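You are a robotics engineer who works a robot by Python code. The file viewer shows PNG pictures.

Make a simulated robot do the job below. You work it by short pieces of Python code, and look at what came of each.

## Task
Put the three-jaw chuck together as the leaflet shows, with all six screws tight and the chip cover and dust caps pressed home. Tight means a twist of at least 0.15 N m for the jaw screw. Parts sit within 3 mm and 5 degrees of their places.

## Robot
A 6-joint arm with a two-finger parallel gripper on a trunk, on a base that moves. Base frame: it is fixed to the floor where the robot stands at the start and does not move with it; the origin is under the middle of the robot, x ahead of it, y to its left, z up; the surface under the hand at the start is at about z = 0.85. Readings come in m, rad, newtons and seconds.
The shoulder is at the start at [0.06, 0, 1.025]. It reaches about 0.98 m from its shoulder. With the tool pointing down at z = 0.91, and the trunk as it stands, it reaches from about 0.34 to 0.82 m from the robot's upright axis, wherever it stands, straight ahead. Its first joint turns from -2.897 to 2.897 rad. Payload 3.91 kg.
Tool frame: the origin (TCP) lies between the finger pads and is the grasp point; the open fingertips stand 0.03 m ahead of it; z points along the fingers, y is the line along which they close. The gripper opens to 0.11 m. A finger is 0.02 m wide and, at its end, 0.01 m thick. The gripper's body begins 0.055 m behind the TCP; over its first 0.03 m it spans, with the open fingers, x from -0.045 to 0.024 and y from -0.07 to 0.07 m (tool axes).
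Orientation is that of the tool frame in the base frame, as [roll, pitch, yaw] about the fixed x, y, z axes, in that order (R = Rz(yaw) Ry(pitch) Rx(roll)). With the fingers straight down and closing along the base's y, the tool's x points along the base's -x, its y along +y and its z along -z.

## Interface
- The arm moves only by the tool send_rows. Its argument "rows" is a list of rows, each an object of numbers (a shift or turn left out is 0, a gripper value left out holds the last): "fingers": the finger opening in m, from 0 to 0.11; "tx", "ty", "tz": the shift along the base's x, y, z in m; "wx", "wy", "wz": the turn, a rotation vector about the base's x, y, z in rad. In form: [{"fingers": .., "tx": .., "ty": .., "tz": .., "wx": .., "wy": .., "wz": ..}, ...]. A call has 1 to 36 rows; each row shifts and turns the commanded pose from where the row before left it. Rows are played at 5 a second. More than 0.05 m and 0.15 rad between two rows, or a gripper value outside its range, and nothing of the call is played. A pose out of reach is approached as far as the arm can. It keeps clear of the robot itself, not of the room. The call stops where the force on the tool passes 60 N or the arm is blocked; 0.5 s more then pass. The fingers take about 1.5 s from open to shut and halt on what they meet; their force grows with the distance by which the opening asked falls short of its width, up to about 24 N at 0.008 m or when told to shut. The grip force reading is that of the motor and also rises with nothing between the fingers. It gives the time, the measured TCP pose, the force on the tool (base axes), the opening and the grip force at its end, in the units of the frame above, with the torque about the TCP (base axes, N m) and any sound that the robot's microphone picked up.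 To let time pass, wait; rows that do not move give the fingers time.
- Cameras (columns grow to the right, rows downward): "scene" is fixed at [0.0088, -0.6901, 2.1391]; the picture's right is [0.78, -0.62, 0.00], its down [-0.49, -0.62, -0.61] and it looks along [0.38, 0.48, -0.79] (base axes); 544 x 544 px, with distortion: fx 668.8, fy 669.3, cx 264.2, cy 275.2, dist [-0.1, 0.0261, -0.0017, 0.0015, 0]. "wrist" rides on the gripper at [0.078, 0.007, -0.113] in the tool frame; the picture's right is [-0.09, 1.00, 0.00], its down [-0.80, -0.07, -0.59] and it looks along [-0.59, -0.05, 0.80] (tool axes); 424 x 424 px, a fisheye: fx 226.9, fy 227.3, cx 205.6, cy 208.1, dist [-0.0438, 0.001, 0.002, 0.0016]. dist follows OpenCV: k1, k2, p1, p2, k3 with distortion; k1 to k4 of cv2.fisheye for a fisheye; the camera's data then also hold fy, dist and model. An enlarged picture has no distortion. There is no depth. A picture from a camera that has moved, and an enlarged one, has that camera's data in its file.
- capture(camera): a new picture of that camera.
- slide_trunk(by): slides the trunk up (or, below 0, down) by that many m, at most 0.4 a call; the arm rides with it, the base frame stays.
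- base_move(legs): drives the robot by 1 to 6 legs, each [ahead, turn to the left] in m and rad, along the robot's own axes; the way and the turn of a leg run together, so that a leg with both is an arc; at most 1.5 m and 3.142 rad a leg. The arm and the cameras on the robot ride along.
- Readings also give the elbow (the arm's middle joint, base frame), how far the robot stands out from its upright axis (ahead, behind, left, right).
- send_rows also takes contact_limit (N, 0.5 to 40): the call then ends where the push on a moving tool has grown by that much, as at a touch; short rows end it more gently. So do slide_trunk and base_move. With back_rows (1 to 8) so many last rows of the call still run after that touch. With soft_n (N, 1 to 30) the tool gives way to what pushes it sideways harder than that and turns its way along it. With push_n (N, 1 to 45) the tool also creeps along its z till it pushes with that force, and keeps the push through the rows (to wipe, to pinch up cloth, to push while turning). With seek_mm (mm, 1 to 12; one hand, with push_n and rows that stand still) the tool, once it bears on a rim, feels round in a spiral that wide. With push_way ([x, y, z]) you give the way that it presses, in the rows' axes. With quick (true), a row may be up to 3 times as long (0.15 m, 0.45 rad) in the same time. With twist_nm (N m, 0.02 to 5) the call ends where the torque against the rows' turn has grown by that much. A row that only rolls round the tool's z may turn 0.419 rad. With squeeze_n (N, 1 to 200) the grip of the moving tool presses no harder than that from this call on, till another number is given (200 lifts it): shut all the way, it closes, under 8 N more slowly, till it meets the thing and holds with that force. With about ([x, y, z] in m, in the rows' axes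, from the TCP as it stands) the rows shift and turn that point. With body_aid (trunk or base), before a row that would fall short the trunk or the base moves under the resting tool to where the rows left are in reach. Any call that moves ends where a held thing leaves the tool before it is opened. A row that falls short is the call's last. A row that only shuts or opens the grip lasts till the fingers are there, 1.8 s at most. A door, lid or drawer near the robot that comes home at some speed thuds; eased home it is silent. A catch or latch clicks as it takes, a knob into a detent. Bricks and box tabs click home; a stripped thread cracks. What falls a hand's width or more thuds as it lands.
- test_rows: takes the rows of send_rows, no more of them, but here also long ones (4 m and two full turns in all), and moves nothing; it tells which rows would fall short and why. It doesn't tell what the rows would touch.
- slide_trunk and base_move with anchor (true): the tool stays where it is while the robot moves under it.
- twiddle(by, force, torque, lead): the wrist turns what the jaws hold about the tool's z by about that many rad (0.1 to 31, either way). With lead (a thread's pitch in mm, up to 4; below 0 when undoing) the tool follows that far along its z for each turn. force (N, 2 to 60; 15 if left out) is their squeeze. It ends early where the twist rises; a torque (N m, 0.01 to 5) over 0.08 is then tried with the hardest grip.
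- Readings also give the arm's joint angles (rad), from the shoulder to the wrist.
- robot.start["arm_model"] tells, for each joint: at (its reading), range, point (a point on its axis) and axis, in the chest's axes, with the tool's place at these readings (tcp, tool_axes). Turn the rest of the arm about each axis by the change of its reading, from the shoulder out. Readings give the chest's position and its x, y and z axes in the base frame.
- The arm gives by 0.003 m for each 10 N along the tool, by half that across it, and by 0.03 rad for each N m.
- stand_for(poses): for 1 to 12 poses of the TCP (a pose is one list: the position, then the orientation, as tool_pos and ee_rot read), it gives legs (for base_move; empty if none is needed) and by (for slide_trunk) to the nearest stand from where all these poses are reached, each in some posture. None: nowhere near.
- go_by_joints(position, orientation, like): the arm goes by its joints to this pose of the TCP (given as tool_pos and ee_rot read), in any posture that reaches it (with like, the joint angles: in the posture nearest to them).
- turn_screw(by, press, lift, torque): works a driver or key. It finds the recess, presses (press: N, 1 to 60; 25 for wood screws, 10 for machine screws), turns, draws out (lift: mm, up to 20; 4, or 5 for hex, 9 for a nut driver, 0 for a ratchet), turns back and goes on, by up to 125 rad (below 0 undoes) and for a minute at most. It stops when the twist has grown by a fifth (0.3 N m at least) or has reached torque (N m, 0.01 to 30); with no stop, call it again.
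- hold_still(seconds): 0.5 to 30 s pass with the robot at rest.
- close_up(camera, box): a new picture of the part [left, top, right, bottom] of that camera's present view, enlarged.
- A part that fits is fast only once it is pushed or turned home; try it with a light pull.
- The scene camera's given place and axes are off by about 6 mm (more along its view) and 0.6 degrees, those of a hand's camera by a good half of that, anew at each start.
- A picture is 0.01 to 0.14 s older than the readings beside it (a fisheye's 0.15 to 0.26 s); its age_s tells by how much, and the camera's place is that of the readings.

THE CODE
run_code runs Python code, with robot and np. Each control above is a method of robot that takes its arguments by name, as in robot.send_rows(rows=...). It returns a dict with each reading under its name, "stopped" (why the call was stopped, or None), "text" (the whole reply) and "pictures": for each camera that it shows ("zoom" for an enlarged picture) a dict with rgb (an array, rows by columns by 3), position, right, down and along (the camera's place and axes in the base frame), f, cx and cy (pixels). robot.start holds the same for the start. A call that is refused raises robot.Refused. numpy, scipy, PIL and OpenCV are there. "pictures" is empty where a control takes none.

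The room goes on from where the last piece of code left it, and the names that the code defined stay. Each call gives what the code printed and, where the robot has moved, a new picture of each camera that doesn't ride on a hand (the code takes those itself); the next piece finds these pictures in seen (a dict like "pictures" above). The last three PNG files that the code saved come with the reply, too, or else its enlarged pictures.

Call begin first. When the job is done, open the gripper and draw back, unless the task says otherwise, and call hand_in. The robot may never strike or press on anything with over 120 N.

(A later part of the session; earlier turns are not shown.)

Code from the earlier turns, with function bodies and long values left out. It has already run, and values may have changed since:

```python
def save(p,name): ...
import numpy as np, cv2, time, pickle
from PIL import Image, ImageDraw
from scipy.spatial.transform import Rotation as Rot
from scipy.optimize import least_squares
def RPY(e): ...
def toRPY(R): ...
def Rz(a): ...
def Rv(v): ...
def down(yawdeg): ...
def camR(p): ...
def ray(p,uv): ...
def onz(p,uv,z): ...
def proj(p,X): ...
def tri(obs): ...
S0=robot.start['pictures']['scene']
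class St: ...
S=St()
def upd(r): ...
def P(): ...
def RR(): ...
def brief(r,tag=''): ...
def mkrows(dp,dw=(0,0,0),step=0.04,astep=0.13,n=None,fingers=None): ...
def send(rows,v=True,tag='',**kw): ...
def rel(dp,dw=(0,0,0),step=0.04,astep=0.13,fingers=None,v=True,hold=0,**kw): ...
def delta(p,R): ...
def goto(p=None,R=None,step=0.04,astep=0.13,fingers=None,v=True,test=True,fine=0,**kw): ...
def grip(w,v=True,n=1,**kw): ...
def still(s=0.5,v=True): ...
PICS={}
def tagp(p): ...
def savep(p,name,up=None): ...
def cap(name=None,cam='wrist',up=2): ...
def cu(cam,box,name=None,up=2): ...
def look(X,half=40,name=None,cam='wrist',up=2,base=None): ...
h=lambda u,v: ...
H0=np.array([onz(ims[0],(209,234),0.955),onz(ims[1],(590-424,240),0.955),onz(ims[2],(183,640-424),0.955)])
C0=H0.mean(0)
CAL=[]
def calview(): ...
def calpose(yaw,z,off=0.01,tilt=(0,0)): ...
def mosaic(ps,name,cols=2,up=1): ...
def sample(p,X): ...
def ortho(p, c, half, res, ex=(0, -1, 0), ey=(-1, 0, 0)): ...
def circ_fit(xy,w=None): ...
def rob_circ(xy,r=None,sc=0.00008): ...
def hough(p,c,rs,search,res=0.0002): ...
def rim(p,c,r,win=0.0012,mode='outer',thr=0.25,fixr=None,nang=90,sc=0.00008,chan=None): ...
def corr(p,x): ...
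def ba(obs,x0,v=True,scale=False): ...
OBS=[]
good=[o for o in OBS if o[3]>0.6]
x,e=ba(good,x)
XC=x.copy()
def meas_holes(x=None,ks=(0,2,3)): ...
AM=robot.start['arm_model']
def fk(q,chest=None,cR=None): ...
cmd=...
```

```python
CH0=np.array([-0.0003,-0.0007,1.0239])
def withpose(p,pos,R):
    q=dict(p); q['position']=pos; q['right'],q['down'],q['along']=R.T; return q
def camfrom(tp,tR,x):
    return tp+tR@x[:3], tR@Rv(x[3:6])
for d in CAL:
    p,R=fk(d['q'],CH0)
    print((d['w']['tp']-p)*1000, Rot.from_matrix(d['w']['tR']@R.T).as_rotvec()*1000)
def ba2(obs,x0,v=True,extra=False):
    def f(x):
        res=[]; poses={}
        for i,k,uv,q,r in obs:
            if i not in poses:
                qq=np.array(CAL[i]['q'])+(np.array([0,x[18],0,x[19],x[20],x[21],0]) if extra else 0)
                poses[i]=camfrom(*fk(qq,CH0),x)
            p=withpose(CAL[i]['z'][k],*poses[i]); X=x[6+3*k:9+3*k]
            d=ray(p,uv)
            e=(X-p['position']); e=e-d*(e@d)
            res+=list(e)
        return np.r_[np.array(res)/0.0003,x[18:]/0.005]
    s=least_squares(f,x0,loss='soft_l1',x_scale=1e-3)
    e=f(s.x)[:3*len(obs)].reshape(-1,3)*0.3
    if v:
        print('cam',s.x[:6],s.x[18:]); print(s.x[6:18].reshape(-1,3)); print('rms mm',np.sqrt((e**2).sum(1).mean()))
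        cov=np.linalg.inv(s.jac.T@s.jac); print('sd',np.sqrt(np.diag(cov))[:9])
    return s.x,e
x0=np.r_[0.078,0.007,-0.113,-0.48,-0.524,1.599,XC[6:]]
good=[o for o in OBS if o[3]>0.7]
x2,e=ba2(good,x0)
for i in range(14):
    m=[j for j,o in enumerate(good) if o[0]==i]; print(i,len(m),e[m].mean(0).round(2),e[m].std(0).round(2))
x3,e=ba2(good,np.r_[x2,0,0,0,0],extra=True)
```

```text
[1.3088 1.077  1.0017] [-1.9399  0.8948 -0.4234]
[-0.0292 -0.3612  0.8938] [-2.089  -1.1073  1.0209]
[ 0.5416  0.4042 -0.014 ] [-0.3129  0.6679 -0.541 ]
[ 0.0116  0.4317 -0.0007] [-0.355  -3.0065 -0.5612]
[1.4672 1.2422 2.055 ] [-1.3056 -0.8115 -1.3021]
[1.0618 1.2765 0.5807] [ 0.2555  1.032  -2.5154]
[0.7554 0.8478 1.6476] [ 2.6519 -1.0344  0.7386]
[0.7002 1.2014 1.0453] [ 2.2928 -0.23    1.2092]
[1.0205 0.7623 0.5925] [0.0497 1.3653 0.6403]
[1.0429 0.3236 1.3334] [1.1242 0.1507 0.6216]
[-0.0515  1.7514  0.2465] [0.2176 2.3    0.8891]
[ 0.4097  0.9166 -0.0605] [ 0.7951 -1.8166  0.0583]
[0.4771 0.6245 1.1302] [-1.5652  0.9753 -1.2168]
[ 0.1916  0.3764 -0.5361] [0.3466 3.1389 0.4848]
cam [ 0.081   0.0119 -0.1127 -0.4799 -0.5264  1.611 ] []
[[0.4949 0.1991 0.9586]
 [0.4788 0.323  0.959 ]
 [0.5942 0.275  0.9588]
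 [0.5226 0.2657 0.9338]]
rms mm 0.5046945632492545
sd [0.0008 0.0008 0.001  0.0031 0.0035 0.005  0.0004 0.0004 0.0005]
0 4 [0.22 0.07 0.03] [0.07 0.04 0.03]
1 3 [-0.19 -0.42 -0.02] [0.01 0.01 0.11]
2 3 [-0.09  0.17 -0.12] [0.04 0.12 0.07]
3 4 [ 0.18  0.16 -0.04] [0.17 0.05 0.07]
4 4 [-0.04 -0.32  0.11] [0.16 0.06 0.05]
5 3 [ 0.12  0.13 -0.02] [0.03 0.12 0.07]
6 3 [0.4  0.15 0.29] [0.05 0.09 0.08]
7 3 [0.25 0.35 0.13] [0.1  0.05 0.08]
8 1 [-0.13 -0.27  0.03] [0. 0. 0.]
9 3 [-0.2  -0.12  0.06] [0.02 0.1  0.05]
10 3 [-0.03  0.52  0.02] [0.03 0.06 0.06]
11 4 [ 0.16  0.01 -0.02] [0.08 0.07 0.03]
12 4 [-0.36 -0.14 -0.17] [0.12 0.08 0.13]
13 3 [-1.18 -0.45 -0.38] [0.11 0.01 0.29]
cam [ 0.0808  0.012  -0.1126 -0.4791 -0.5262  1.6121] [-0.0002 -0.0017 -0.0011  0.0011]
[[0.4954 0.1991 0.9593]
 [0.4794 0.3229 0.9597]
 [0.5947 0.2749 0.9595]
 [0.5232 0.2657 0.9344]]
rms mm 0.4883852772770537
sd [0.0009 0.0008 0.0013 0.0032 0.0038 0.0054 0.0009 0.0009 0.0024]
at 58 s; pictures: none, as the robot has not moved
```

```python
lib=r'''
AM=robot.start['arm_model']
def fk(q,chest=None,cR=None):
    R=np.eye(3); t=np.zeros(3)
    for j in range(7):
        ax=np.array(AM['axis'][j],float)
        if np.linalg.norm(ax)<0.5: continue
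        ax/=np.linalg.norm(ax); pt=np.array(AM['point'][j])
        Rj=Rv(ax*(q[j]-AM['at'][j])); tj=pt-Rj@pt
        t=R@tj+t; R=R@Rj
    p=R@np.array(AM['tcp'])+t; Rt=R@np.array(AM['tool_axes']).T
    if chest is not None:
        M=np.array(cR,float).T if cR is not None else np.eye(3)
        p=np.array(chest)+M@p; Rt=M@Rt
    U,_,Vt=np.linalg.svd(Rt)
    return p,U@Vt
def FK(r=None):
    r=r or S.last
    return fk(r['joint angles'],r['chest position'],r['chest axes'])
def P(): return FK()[0]
def RR(): return FK()[1]
def withpose(p,pos,R):
    q=dict(p); q['position']=pos; q['right'],q['down'],q['along']=R.T; return q
def camfrom(tp,tR,x): return tp+tR@x[:3], tR@Rv(x[3:6])
def tagp(p,cam='wrist'):
    p=dict(p); p['tp']=P(); p['tR']=RR(); p['nom']=(p['position'],camR(p)); p['q']=S.last['joint angles']
    if cam=='wrist': p=withpose(p,*camfrom(p['tp'],p['tR'],S.he))
    return p
def cap(name=None,cam='wrist',up=2):
    p=tagp(robot.capture(camera=cam)['pictures'][cam],cam)
    if name: savep(p,name+'.png',up); PICS[name]=p
    return p
def cu(cam,box,name=None,up=2):
    p=tagp(robot.close_up(camera=cam,box=[int(b) for b in box])['pictures']['zoom'],cam)
    if name: savep(p,name+'.png',up); PICS[name]=p
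    return p
def wmodel():
    return withpose(dict(f=226.9,fy=227.3,cx=205.6,cy=208.1,dist=np.array([-0.0438,0.001,0.002,0.0016]),model='fisheye'),*camfrom(P(),RR(),S.he))
def look(X,half=40,name=None,cam='wrist',up=2,base=None):
    b=base if base is not None else (wmodel() if cam=='wrist' else S0)
    uv=proj(b,X); N=424 if cam=='wrist' else 544
    u=int(np.clip(round(uv[0]),half,N-half)); v=int(np.clip(round(uv[1]),half,N-half))
    return cu(cam,[u-half,v-half,u+half,v+half],name,up)
def yawof(R=None):
    R=RR() if R is None else R
    return np.degrees(np.arctan2(-R[1,0],-R[0,0]))
def brief(r,tag=''):
    p,R=FK(r)
    print(tag,'t',r.get('t'),'p',p,'yaw %.2f'%yawof(R),'z',R[:,2].round(3),'F',r['contact_force'],'T',r['wrist_torque'],'w',r['gripper_width'],'g',r['grasp_force'],'stop:',r['stopped'])
    extra=[l for l in r['text'].split('\n') if not l.startswith(('t:','tool_pos','ee_rot','contact_force','wrist_torque','gripper_width','grasp_force','joint angles','elbow','trunk travel','robot x','stands out','chest ','joints allow'))]
    if extra: print('   ',' | '.join(extra))
def oview(p,c,half,name=None,yaw=0,size=800,tick=0.01,gain=1,marks=(),ex=None,ey=None,gamma=1):
    # top view: picture up = direction yaw, picture left = yaw+90
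    a=np.radians(yaw); u=np.array([np.cos(a),np.sin(a),0]); l=np.array([-np.sin(a),np.cos(a),0])
    ex=-l if ex is None else np.asarray(ex,float); ey=-u if ey is None else np.asarray(ey,float)
    res=2*half/size
    o=np.clip(255*(ortho(p,c,half,res,ex,ey)/255*gain)**gamma,0,255).astype(np.uint8)
    im=Image.fromarray(o); d=ImageDraw.Draw(im); n=o.shape[0]//2
    k=int(half/tick+1e-9)
    for i in range(-k,k+1):
        t=n+i*tick/res
        d.line([(t,0),(t,8)],fill=(255,255,0)); d.line([(0,t),(8,t)],fill=(255,255,0))
        d.text((t+2,8),'%g'%round(i*tick*1000,1),fill=(255,255,0)); d.text((10,t-5),'%g'%round(i*tick*1000,1),fill=(255,255,0))
        for j in range(-k,k+1):
            s=n+j*tick/res; d.line([(t-1,s),(t+1,s)],fill=(0,255,255)); d.line([(t,s-1),(t,s+1)],fill=(0,255,255))
    c=np.array(c,float)
    def to(u_,v_): return c+ex*(u_-n)*res+ey*(v_-n)*res
    def frm(X):
        X=np.atleast_2d(X); nn=np.cross(ex,ey); o_=p['position']; dd=X-o_
        Y=o_+dd*(((c-o_)@nn)/(dd@nn))[:,None]-c
        return np.c_[Y@ex/res+n,Y@ey/res+n]
    for m in marks:
        uv=frm(m)
        if len(uv)==1: d.ellipse([uv[0,0]-2,uv[0,1]-2,uv[0,0]+2,uv[0,1]+2],outline=(255,0,255))
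        else: d.line([tuple(t) for t in uv],fill=(255,0,255))
    if name: im.save(name+'.png'); OV[name]=dict(to=to,p=p)
    return np.array(im)
OV={}
def ovtri(*o):
    return tri([(OV[n]['p'],proj(OV[n]['p'],OV[n]['to'](u,v))) for n,u,v in o])
def circle(c,r,n=60):
    a=np.linspace(0,2*np.pi,n); return np.asarray(c)+r*np.c_[np.cos(a),np.sin(a),0*a]
def draw(p,marks,name=None,up=2,gain=1,gamma=1):
    im=Image.fromarray(np.clip(255*(np.asarray(p['rgb'])/255*gain)**gamma,0,255).astype(np.uint8)); im=im.resize((int(im.width*up),int(im.height*up)),Image.LANCZOS); d=ImageDraw.Draw(im)
    for m in marks:
        uv=(np.atleast_2d(proj(p,m))+.5)*up-.5
        if len(uv)==1: d.ellipse([uv[0,0]-2,uv[0,1]-2,uv[0,0]+2,uv[0,1]+2],outline=(0,255,0))
        else: d.line([tuple(t) for t in uv],fill=(0,255,0))
    if name: im.save(name+'.png'); PICS[name]=p
    return np.array(im)
def h(u,v,up=2): return ((u+.5)/up-.5,(v+.5)/up-.5)
def U(deg): a=np.radians(deg); return np.array([np.cos(a),np.sin(a),0])
Z=np.array([0,0,1.])
def nopic(): Image.new('RGB',(4,4)).save('n.png')
'''
open('lib4.py','w').write(lib); exec(lib)
S.he=x2[:6].copy()
CC=np.array([0.52263,0.26570,0.9588]); CA=7.4
# look into the near slot from outside
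goto([0.44,0.255,1.03],down(7.4))
goto(CC+U(187.4)*0.135+Z*0.04,down(7.4))
still(v=False)
p=look(CC+U(187.4)*0.1-Z*0.012,36,'a')
oview(p,CC+U(187.4)*0.098-Z*0.0125,0.03,'b',ex=U(-82.6),ey=-Z,tick=0.005,gain=1.5)
cap('c')
```

```text
t 58.7 p [0.4399 0.2544 1.0304] yaw 7.28 z [ 0.003  0.001 -1.   ] F [0.8, 0.3, -0.4] T [-0.02, -0.01, -0.01] w 0.11 g 0.1 stop: None
 t 59.5 p [0.3874 0.2474 0.9978] yaw 7.88 z [-0.002  0.005 -1.   ] F [-0.2, -0.7, -0.3] T [0.05, -0.03, 0.0] w 0.11 g 0.1 stop: None
at 60 s; pictures: scene, a.png, b.png, c.png
```

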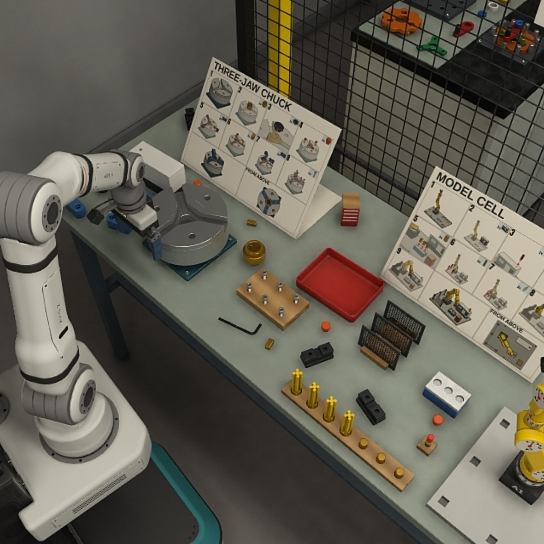

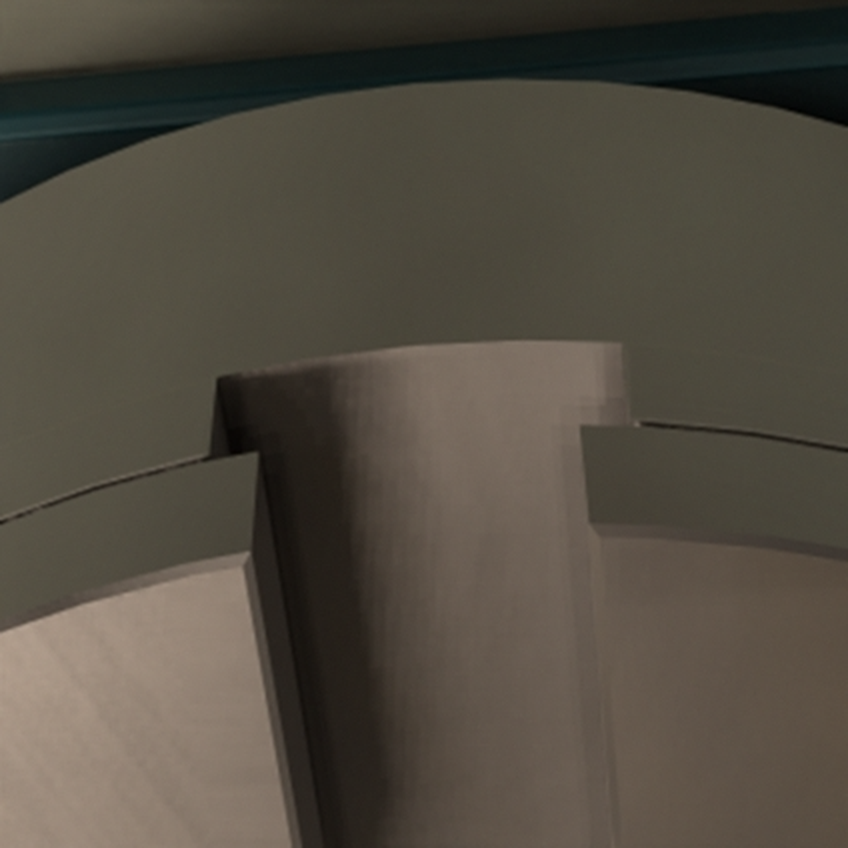

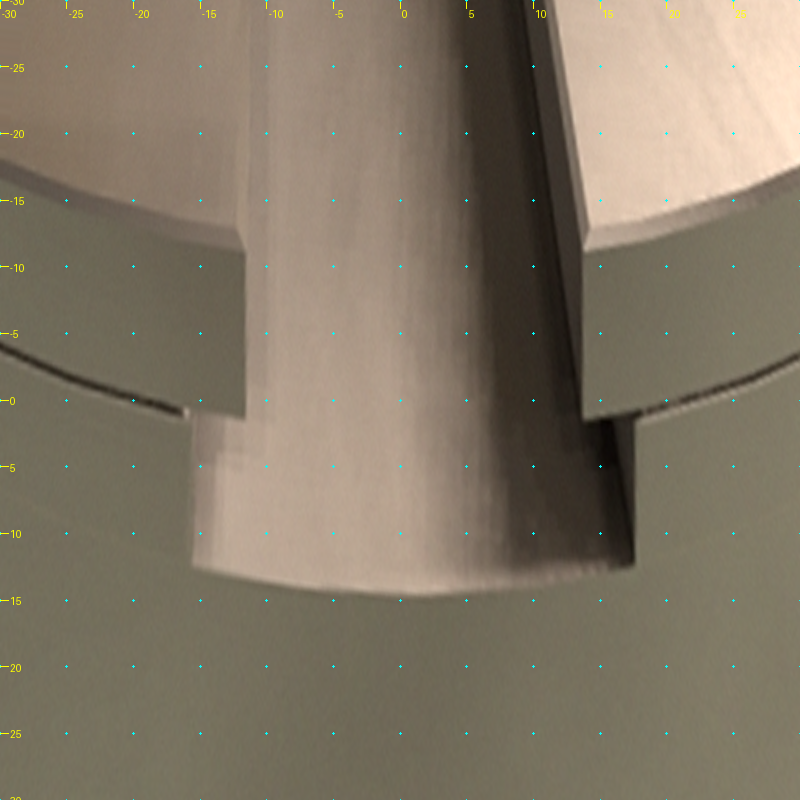

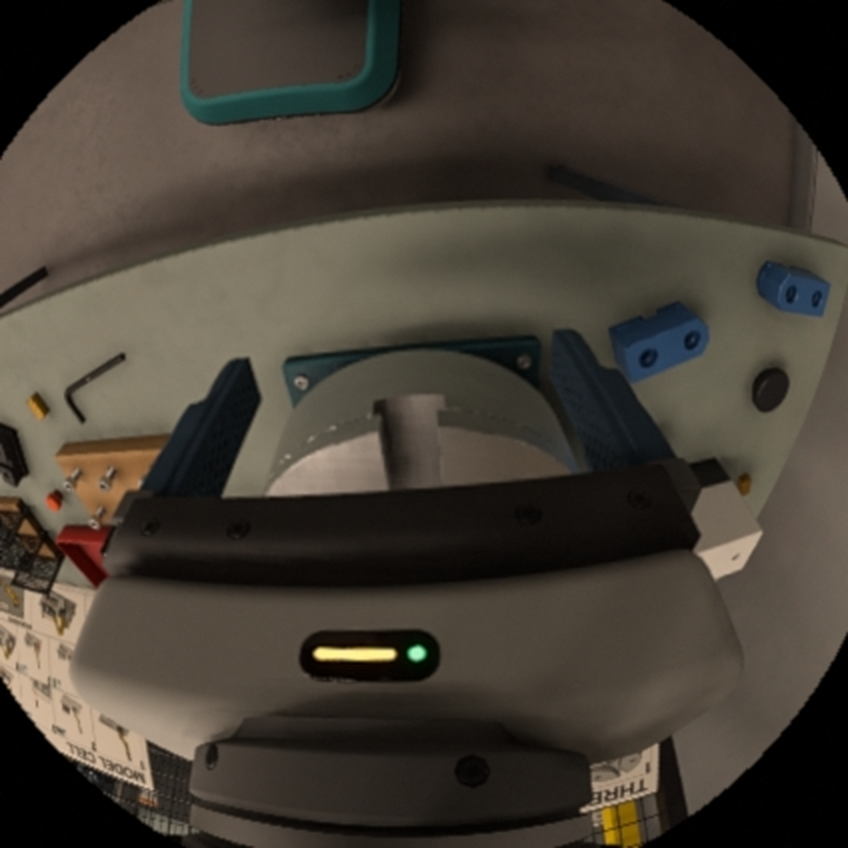

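```python
goto(CC+U(187.4)*0.1+Z*0.09,down(7.4))
def T2W(X): return P()+np.asarray(X,float)@RR().T
def W2T(X): return (np.asarray(X,float)-P())@RR()
def fingermarks(w):
    m=[]
    for s in(1,-1):
        m.append(T2W([[0.01,s*w/2,-0.02],[0.01,s*w/2,0.03],[-0.01,s*w/2,0.03],[-0.01,s*w/2,-0.02]]))
        m.append(T2W([[0.01,s*w/2,0.03],[0.01,s*(w/2+0.01),0.03],[0.01,s*(w/2+0.01),0.0]]))
    return m
r=grip(0.02,n=2)
p=look(T2W([0,0,0.015]),40); draw(p,fingermarks(r['gripper_width']),'a',gain=1.5,gamma=0.7)
r=grip(0.0,n=2)
p=look(T2W([0,0,0.015]),40); draw(p,fingermarks(r['gripper_width']),'b',gain=1.5,gamma=0.7)
```

```text
t 60.8 p [0.4259 0.2542 1.0486] yaw 7.19 z [-0.002 -0.005 -1.   ] F [0.2, 0.4, -0.7] T [-0.01, 0.02, 0.02] w 0.11 g 0.1 stop: None
 t 62.3 p [0.4256 0.2534 1.0479] yaw 7.25 z [-0.003 -0.007 -1.   ] F [0.3, -0.3, 0.0] T [-0.03, -0.02, 0.01] w 0.0204 g 0.1 stop: None
    mean force: [0.01, 0.09, 0.17]
 t 63.3 p [0.4256 0.2534 1.0479] yaw 7.25 z [-0.003 -0.007 -1.   ] F [0.6, 0.3, 0.1] T [0.0, -0.01, 0.0] w 0.0 g 16.7 stop: None
    mean force: [0.24, -0.13, 0.05]
at 63 s; pictures: scene, a.png, b.png
```

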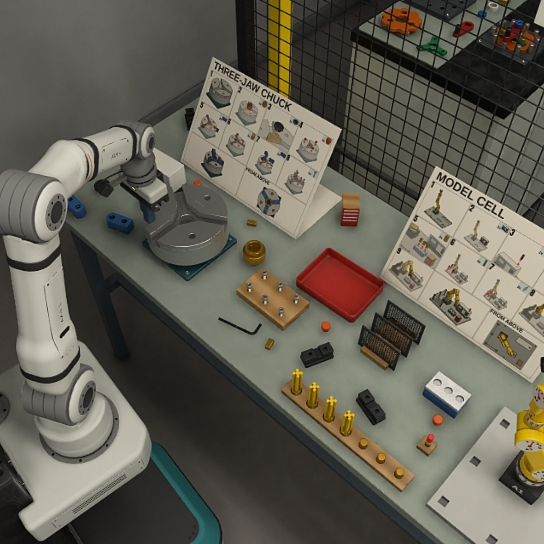

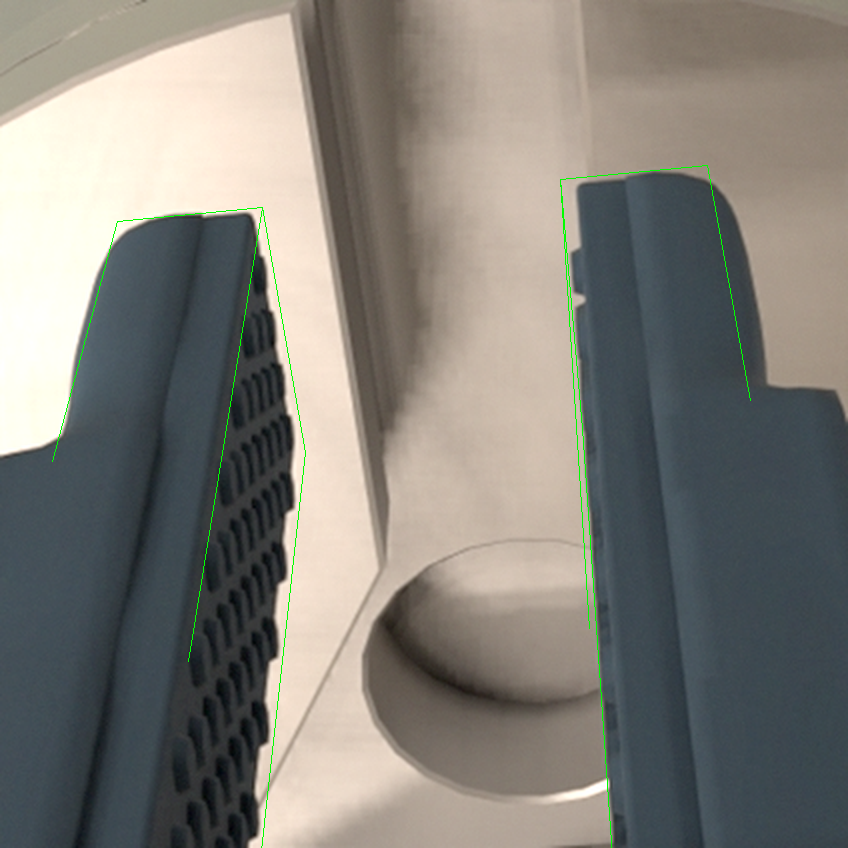

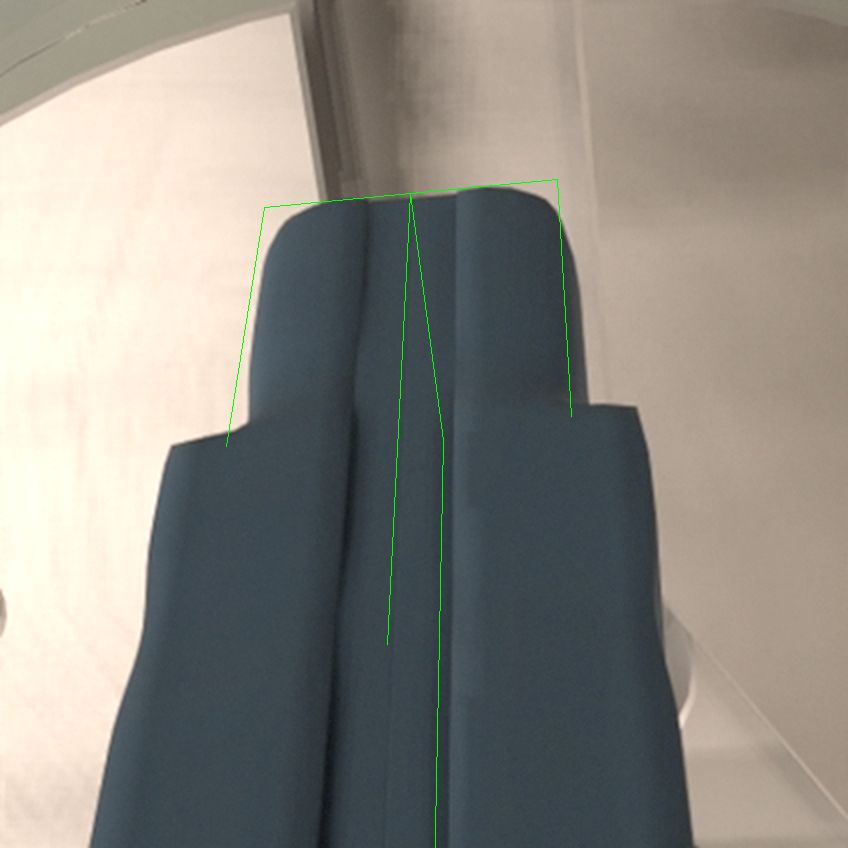

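```python
grip(0.08,v=False)
B0=np.array([0.62,0.125,0.89])
goto([0.62,0.125,1.05],down(0))
goto([0.68,0.125,1.01],down(0),v=False); still(v=False)
pa=look(B0,45,'a')
goto([0.54,0.11,1.01],down(0),v=False); goto([0.52,0.11,0.99],down(0),v=False); still(v=False)
pb=look(B0,40,'b')
cap('c')
```

```text
t 66.4 p [0.6176 0.1249 1.051 ] yaw 0.16 z [-0.004 -0.003 -1.   ] F [0.1, 0.2, 0.2] T [-0.03, -0.04, 0.01] w 0.0798 g 0.1 stop: None
at 70 s; pictures: scene, a.png, b.png, c.png
```

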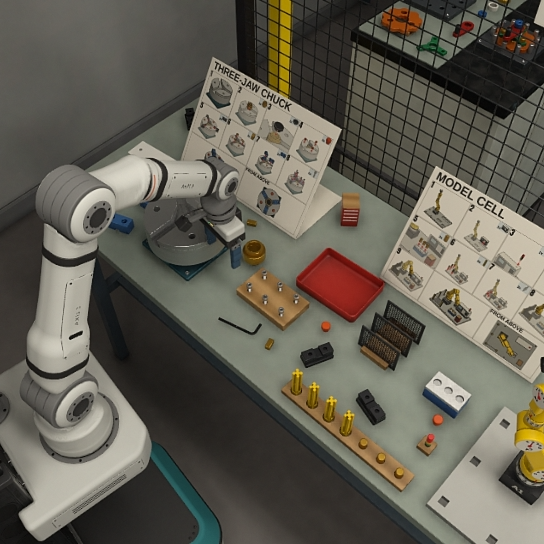

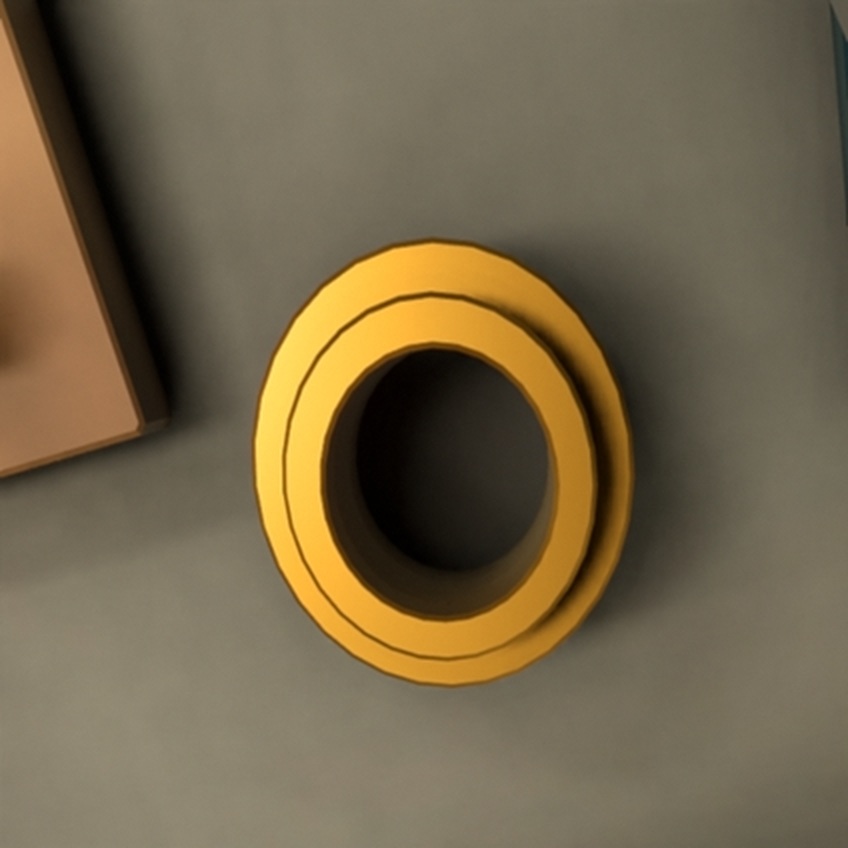

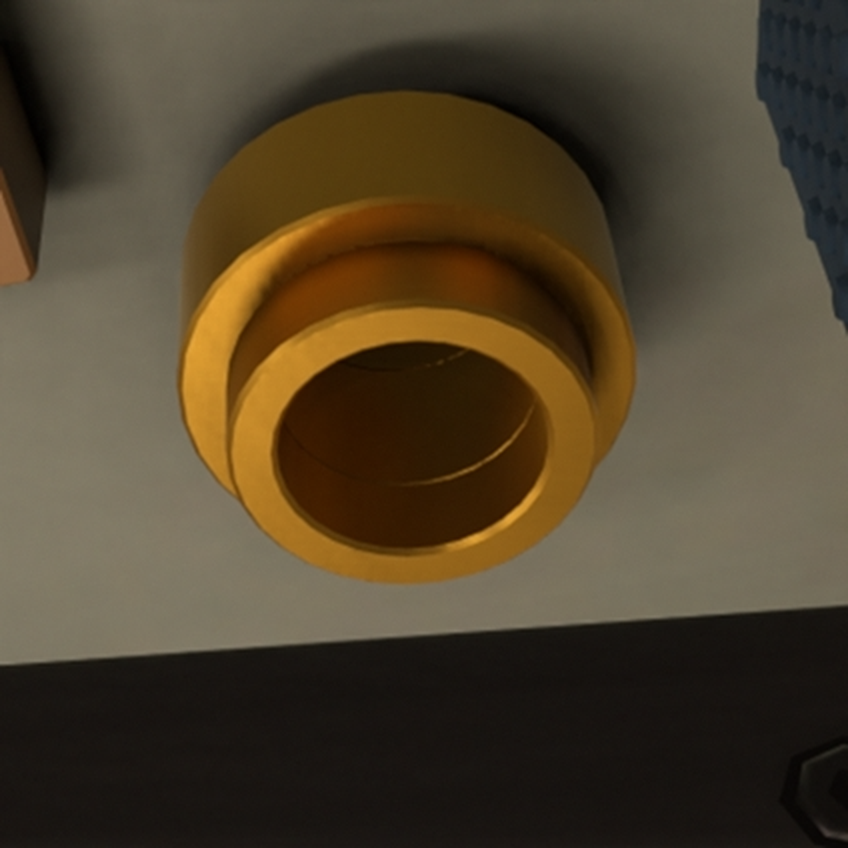

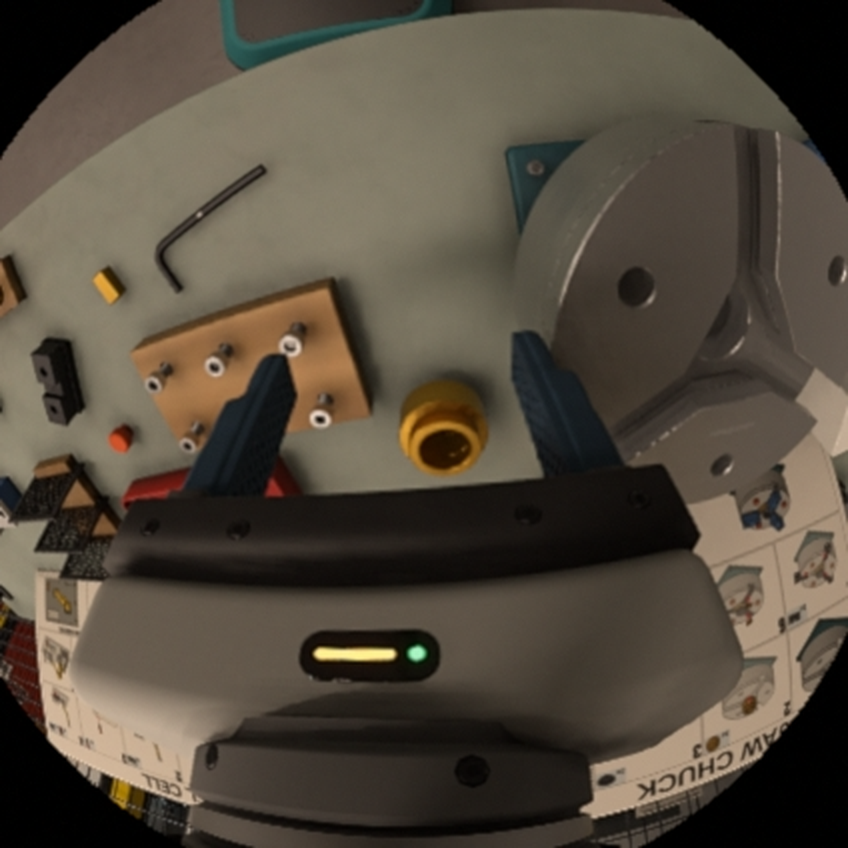

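```python
lib=r'''
def circ3(obs,c0,r0,fix={}):
    # obs: list of (pic,[uv...]) in 2x pixels
    def unp(x):
        x=x.copy()
        for k,v in fix.items(): x[k]=v
        return x
    def f(x):
        x=unp(x); res=[]
        for p,uvs in obs:
            X=np.atleast_2d(onz(p,[h(*uv) for uv in uvs],x[2])); res+=list(np.linalg.norm(X[:,:2]-x[:2],axis=1)-x[3])
        return np.array(res)*1000
    s=least_squares(f,np.r_[c0,r0],x_scale=1e-3); x=unp(s.x)
    return x,np.round(np.sqrt(np.mean(s.fun**2)),2)
'''
open('lib5.py','w').write(lib); exec(lib)
print('neck top',circ3([(pa,[(284,480),(435,292),(597,480),(445,660)]),(pb,[(227,460),(415,300),(597,440),(410,584)])],B0,0.02))
print('bore top',circ3([(pa,[(322,480),(435,343),(560,480),(445,620)]),(pb,[(274,455),(415,340),(553,435),(410,555)])],B0,0.015))
print('body top',circ3([(pa,[(251,460),(435,238),(634,470),(448,688)]),(pb,[(178,385),(410,198),(637,370),(215,476),(612,445)])],B0,0.026))
```

```text
neck top (array([0.618 , 0.1252, 0.8977, 0.0218]), np.float64(0.41))
bore top (array([0.618 , 0.1254, 0.8982, 0.0164]), np.float64(0.36))
body top (array([0.6181, 0.1251, 0.8857, 0.0278]), np.float64(0.3))
at 70 s; pictures: none, as the robot has not moved
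```

```python
lib=r'''
def fine(p=None,R=None,tol=0.0004,atol=0.004,n=4,v=True,gain=0.8,**kw):
    r=S.last
    for i in range(n):
        dp,dw=delta(p,R)
        if np.linalg.norm(dp)<tol and np.linalg.norm(dw)<atol: break
        r=send(mkrows(dp*gain,dw*gain)+[{},{}],v=False,**kw)
        if r['stopped']: break
    if v:
        dp,dw=delta(p,R); print('fine',i,'p',P(),'err mm',(-dp*1000).round(2),'mrad',(-dw*1000).round(1))
    return r
def go(p=None,R=None,v=True,**kw):
    r=goto(p,R,v=False,**kw)
    if r['stopped']: return r
    still(0.5,v=False)
    return fine(p,R,v=v)
def T2W(X): return P()+np.asarray(X,float)@RR().T
def W2T(X): return (np.asarray(X,float)-P())@RR()
def fingermarks(w=None):
    w=S.last['gripper_width'] if w is None else w
    m=[]
    for s in(1,-1):
        m.append(T2W([[0.01,s*w/2,-0.02],[0.01,s*w/2,0.03],[-0.01,s*w/2,0.03],[-0.01,s*w/2,-0.02]]))
    return m
def meanF(r=None):
    r=r or S.last
    return np.array(r.get('mean force',r['contact_force']),float)
'''
open('lib5.py','a').write(lib); exec(lib)
grip(0.06,v=False)
goto([0.618,0.1252,0.99],down(0),v=False)
go([0.618,0.1252,0.935],down(0))
p=look([0.618,0.1252,0.895],50)
b=hough(p,[0.618,0.1252,0.898],np.arange(0.015,0.017,0.0002),0.003); print(b, rim(p,b[1],b[2],win=0.001))
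draw(p,[circle([0.618,0.1252,0.898],0.0218),circle([0.618,0.1252,0.898],0.0164),circle([0.618,0.1252,0.8857],0.0278)],'a')
for pp in(pa,pb):
    b=hough(pp,[0.618,0.1252,0.898],np.arange(0.015,0.017,0.0002),0.003); print(b, rim(pp,b[1],b[2],win=0.001))
print(S.last.keys())
```

```text
fine 3 p [0.6173 0.1254 0.9356] err mm [-0.72  0.17  0.58] mrad [1.5 1.  2.8]
(np.float32(0.045348126), array([0.621 , 0.1258, 0.898 ]), np.float64(0.0154)) (array([0.6209, 0.1259, 0.898 ]), np.float64(0.016076448653350717), np.float64(0.25555555555555554))
(np.float32(0.9936828), array([0.618 , 0.1256, 0.898 ]), np.float64(0.016400000000000005)) (array([0.6179, 0.1256, 0.898 ]), np.float64(0.01646532381798082), np.float64(1.0))
(np.float32(0.9902668), array([0.6174, 0.1246, 0.898 ]), np.float64(0.016)) (array([0.6176, 0.1246, 0.898 ]), np.float64(0.01592853367554449), np.float64(0.5222222222222223))
dict_keys(['stopped', 'text', 't', 'tool_pos', 'ee_rot', 'contact_force', 'mean force', 'wrist_torque', 'gripper_width', 'grasp_force', 'joint angles', 'elbow', "joints allow a turn about the tool's z of", 'trunk travel left (down, up)', 'robot x, y, heading', 'stands out', 'chest position', 'chest axes', 'pictures'])
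at 76 s; pictures: scene, a.png
```

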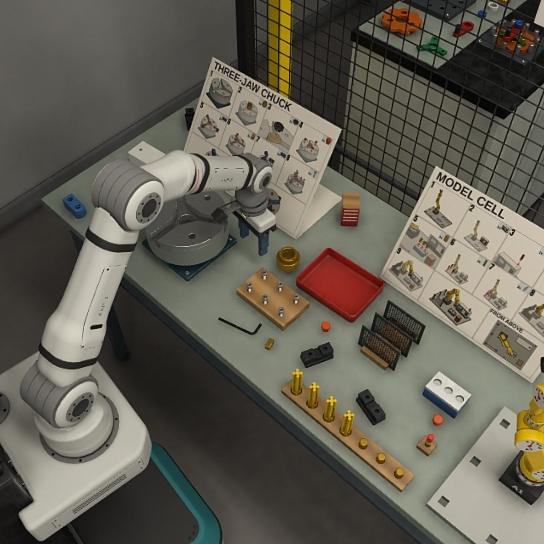

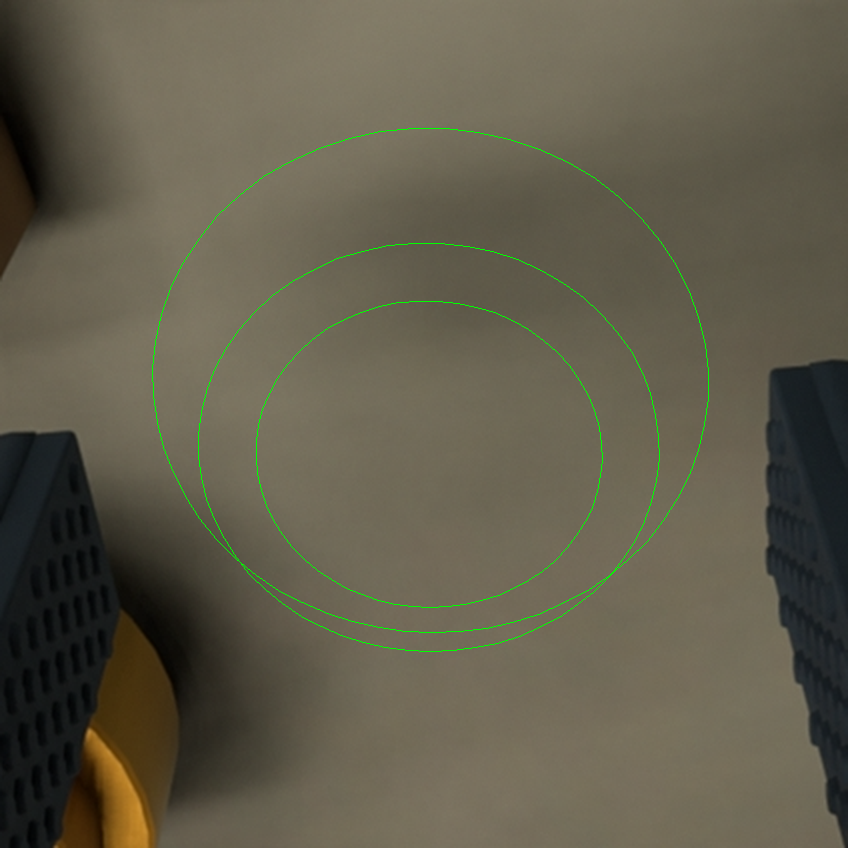

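```python
rel([0,0,0.08],step=0.02)
still(v=False)
cap('a')
cu('scene',[220,200,340,320],'b')
```

```text
t 77.2 p [0.6186 0.1258 1.0172] yaw 0.06 z [-0.     0.002 -1.   ] F [-0.1, -0.5, -0.1] T [0.0, 0.01, 0.01] w 0.0598 g 0.1 stop: None
at 78 s; pictures: scene, a.png, b.png
```

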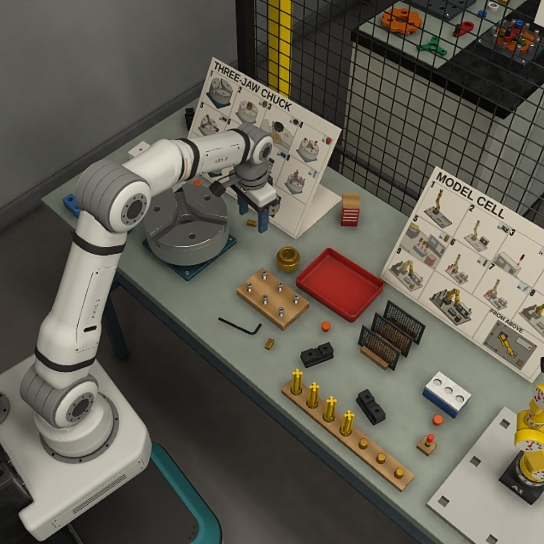

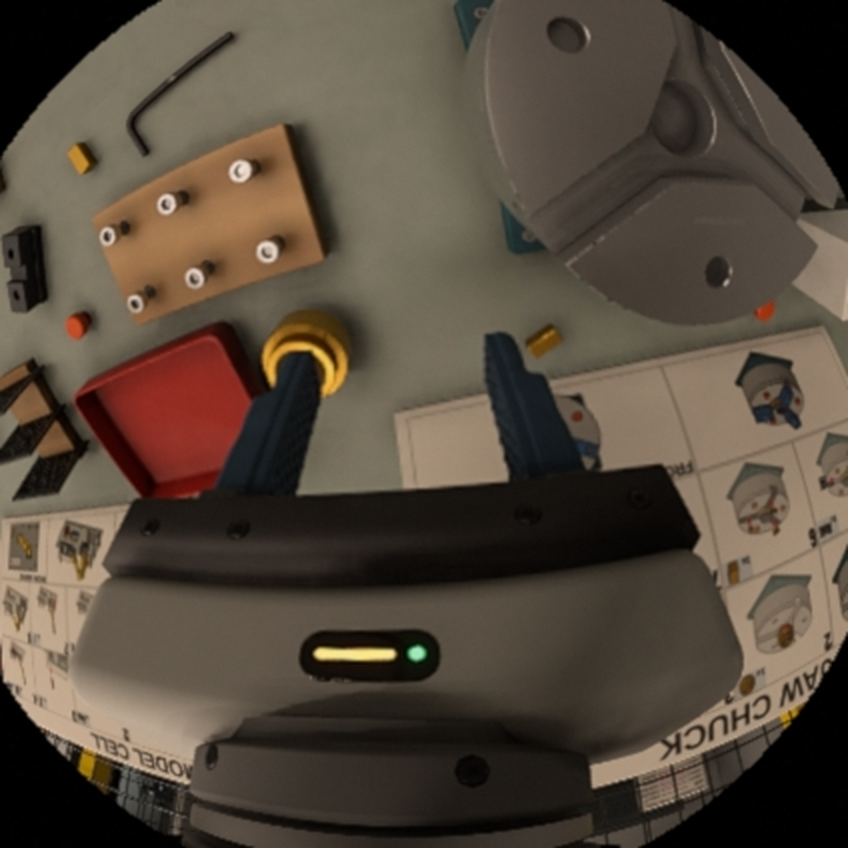

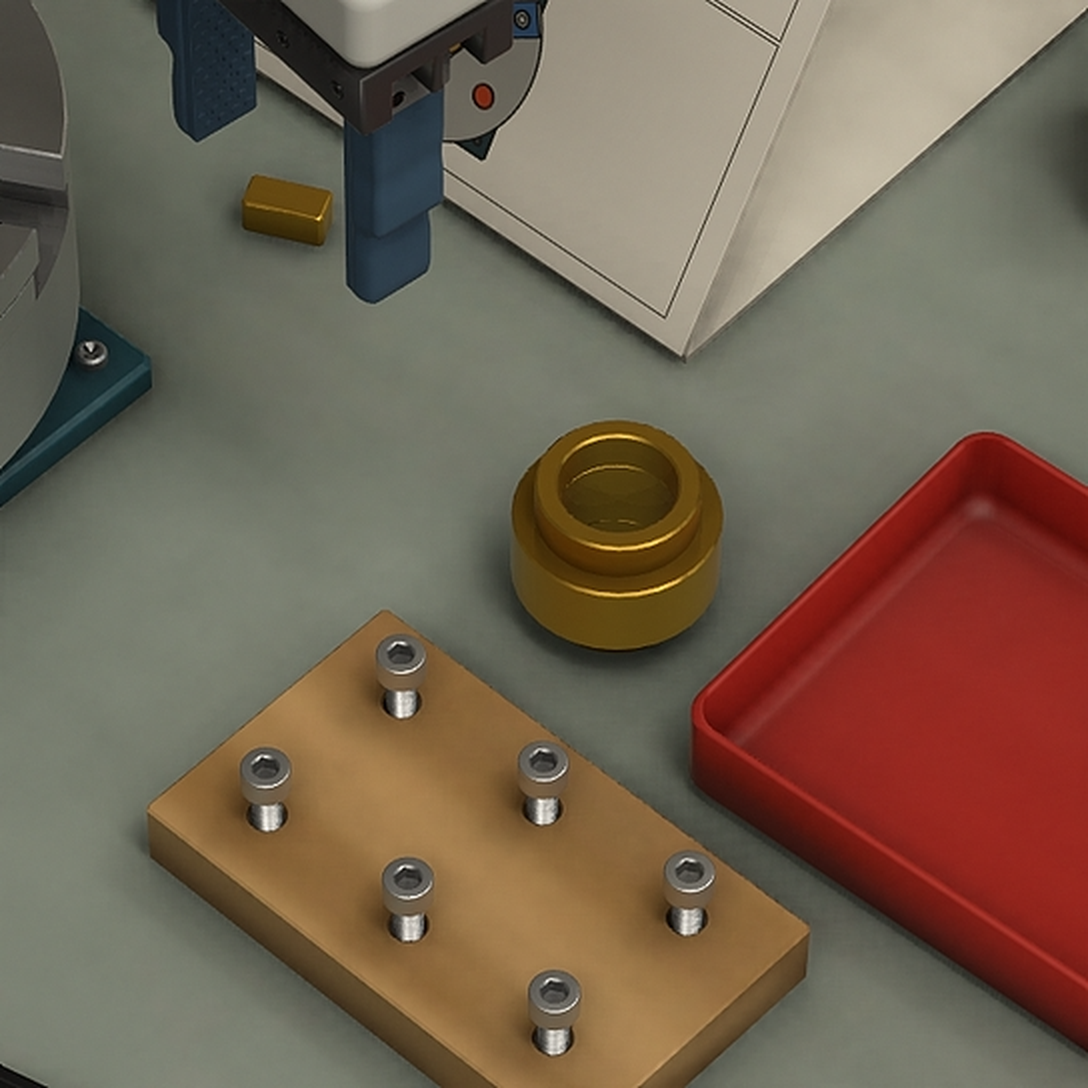

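```python
B1=onz(PICS['a'],h(302,368),0.898); print(B1)
grip(0.07,v=False)
goto([B1[0]+0.05,B1[1],1.0],down(0),v=False); still(v=False)
def findcirc(c,rs,search=0.004,half=45,win=0.0008,mode='outer',v=True):
    p=look(c,half); b=hough(p,c,rs,search); cc,r,q=rim(p,b[1],b[2],win=win,mode=mode)
    if v: print('circ',cc,'r %.2f score %.2f q %.2f'%(r*1000,b[0],q))
    return cc,r,p
B1,r,p1=findcirc(B1,np.arange(0.016,0.0168,0.0002),0.01)
goto([B1[0],B1[1],0.97],down(0),v=False)
go([B1[0],B1[1],0.94],down(0))
B2,r,p=findcirc(B1,np.arange(0.016,0.0168,0.0002),0.004,half=55)
print(tri([(p1,proj(p1,B1)),(p,proj(p,B2))]))
draw(p,[circle(B1,0.0218),circle(B1,0.0164),circle(B1-Z*0.012,0.0278)],'a')
```

```text
[0.664  0.0594 0.898 ]
circ [0.6693 0.0584 0.898 ] r 16.49 score 0.99 q 1.00
fine 3 p [0.6685 0.0586 0.939 ] err mm [-0.79  0.19 -0.97] mrad [-2.2 -3.6  1.7]
circ [0.6685 0.0581 0.898 ] r 16.48 score 0.99 q 1.00
(array([0.6697, 0.0581, 0.8957]), [np.float64(0.00020709538130106453), np.float64(0.00020709538130102168)])
at 86 s; pictures: scene, a.png
```

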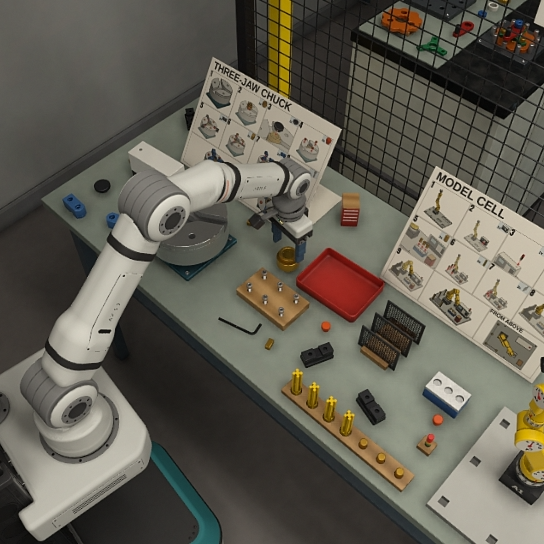

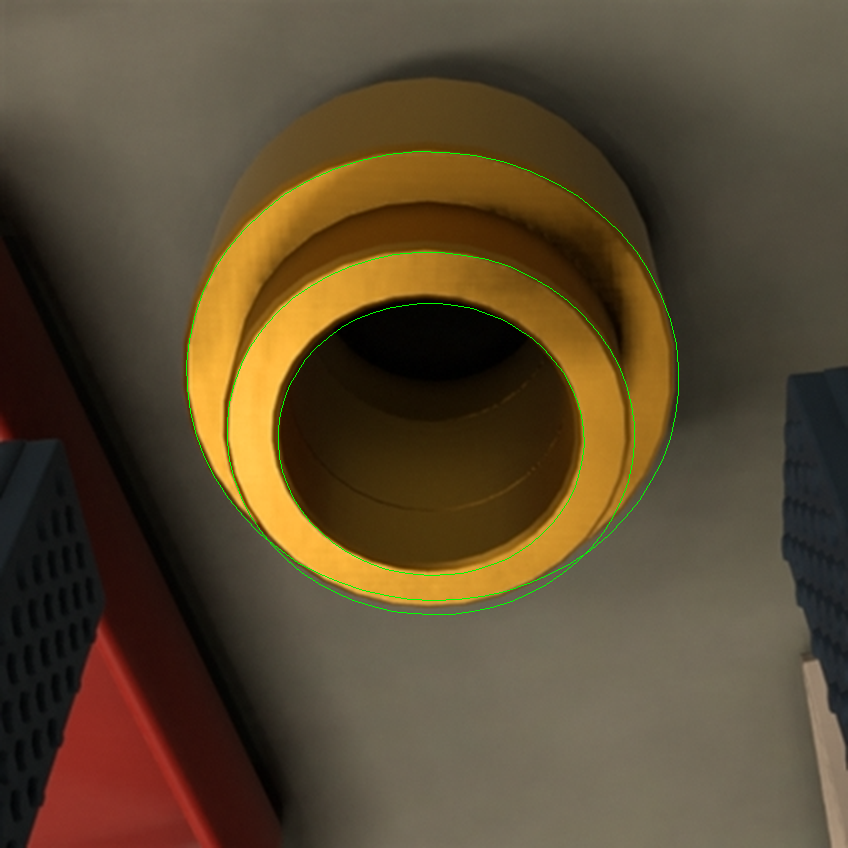

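```python
r=goto([0.669,0.0582,0.9175],down(0),step=0.005,contact_limit=6)
fine([0.669,0.0582,0.9175],down(0),n=2)
r=grip(0.0,n=2)
F0=meanF(still())
r=rel([0,0,0.02],step=0.005)
r=rel([0,0,0.10],step=0.02)
r=still(1)
p=look(T2W([0,0,0.02]),55)
b=hough(p,T2W([0,0,0.02]),np.arange(0.0158,0.0172,0.0002),0.004); cc,rr,q=rim(p,b[1],b[2]); print(W2T(cc),rr,q)
draw(p,[circle(cc,0.0218),circle(cc,0.0164),circle(cc-Z*0.012,0.0278)],'a')
```

```text
t 87.5 p [0.6689 0.0571 0.9178] yaw 0.08 z [-0.004  0.002 -1.   ] F [0.2, -0.5, -0.2] T [0.01, -0.01, 0.01] w 0.0696 g 0.1 stop: None
fine 1 p [0.6685 0.0592 0.9169] err mm [-0.48  0.96 -0.6 ] mrad [-2.  -3.5 -7.2]
 t 90.3 p [0.668  0.0585 0.9174] yaw -0.36 z [ 0.001 -0.002 -1.   ] F [-0.7, 0.4, 0.8] T [-0.05, 0.04, 0.03] w 0.0428 g 24.6 stop: None
    mean force: [-0.24, 0.08, 0.22]
 t 90.8 p [0.668  0.0585 0.9174] yaw -0.36 z [ 0.001 -0.002 -1.   ] F [-1.7, 0.0, 0.5] T [-0.07, 0.02, 0.0] w 0.0428 g 24.3 stop: None
    mean force: [-0.41, -0.46, 0.37]
 t 92.0 p [0.6682 0.0592 0.9369] yaw -0.42 z [ 0.001 -0.002 -1.   ] F [0.2, 0.6, -4.1] T [-0.03, 0.01, -0.02] w 0.0428 g 24.8 stop: None
 t 93.5 p [0.668 0.059 1.037] yaw -0.34 z [ 0.001 -0.003 -1.   ] F [0.5, 0.8, -4.4] T [0.04, -0.03, 0.0] w 0.0428 g 24.1 stop: None
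 t 94.5 p [0.6678 0.0591 1.0362] yaw -0.34 z [ 0.001 -0.003 -1.   ] F [-0.3, 0.1, -3.7] T [-0.02, -0.02, -0.03] w 0.0428 g 23.9 stop: None
    mean force: [0.04, 0.07, -4.27]
[-0.0003  0.0002  0.02  ] 0.01655432665328059 0.8888888888888888
at 94 s; pictures: scene, a.png
```

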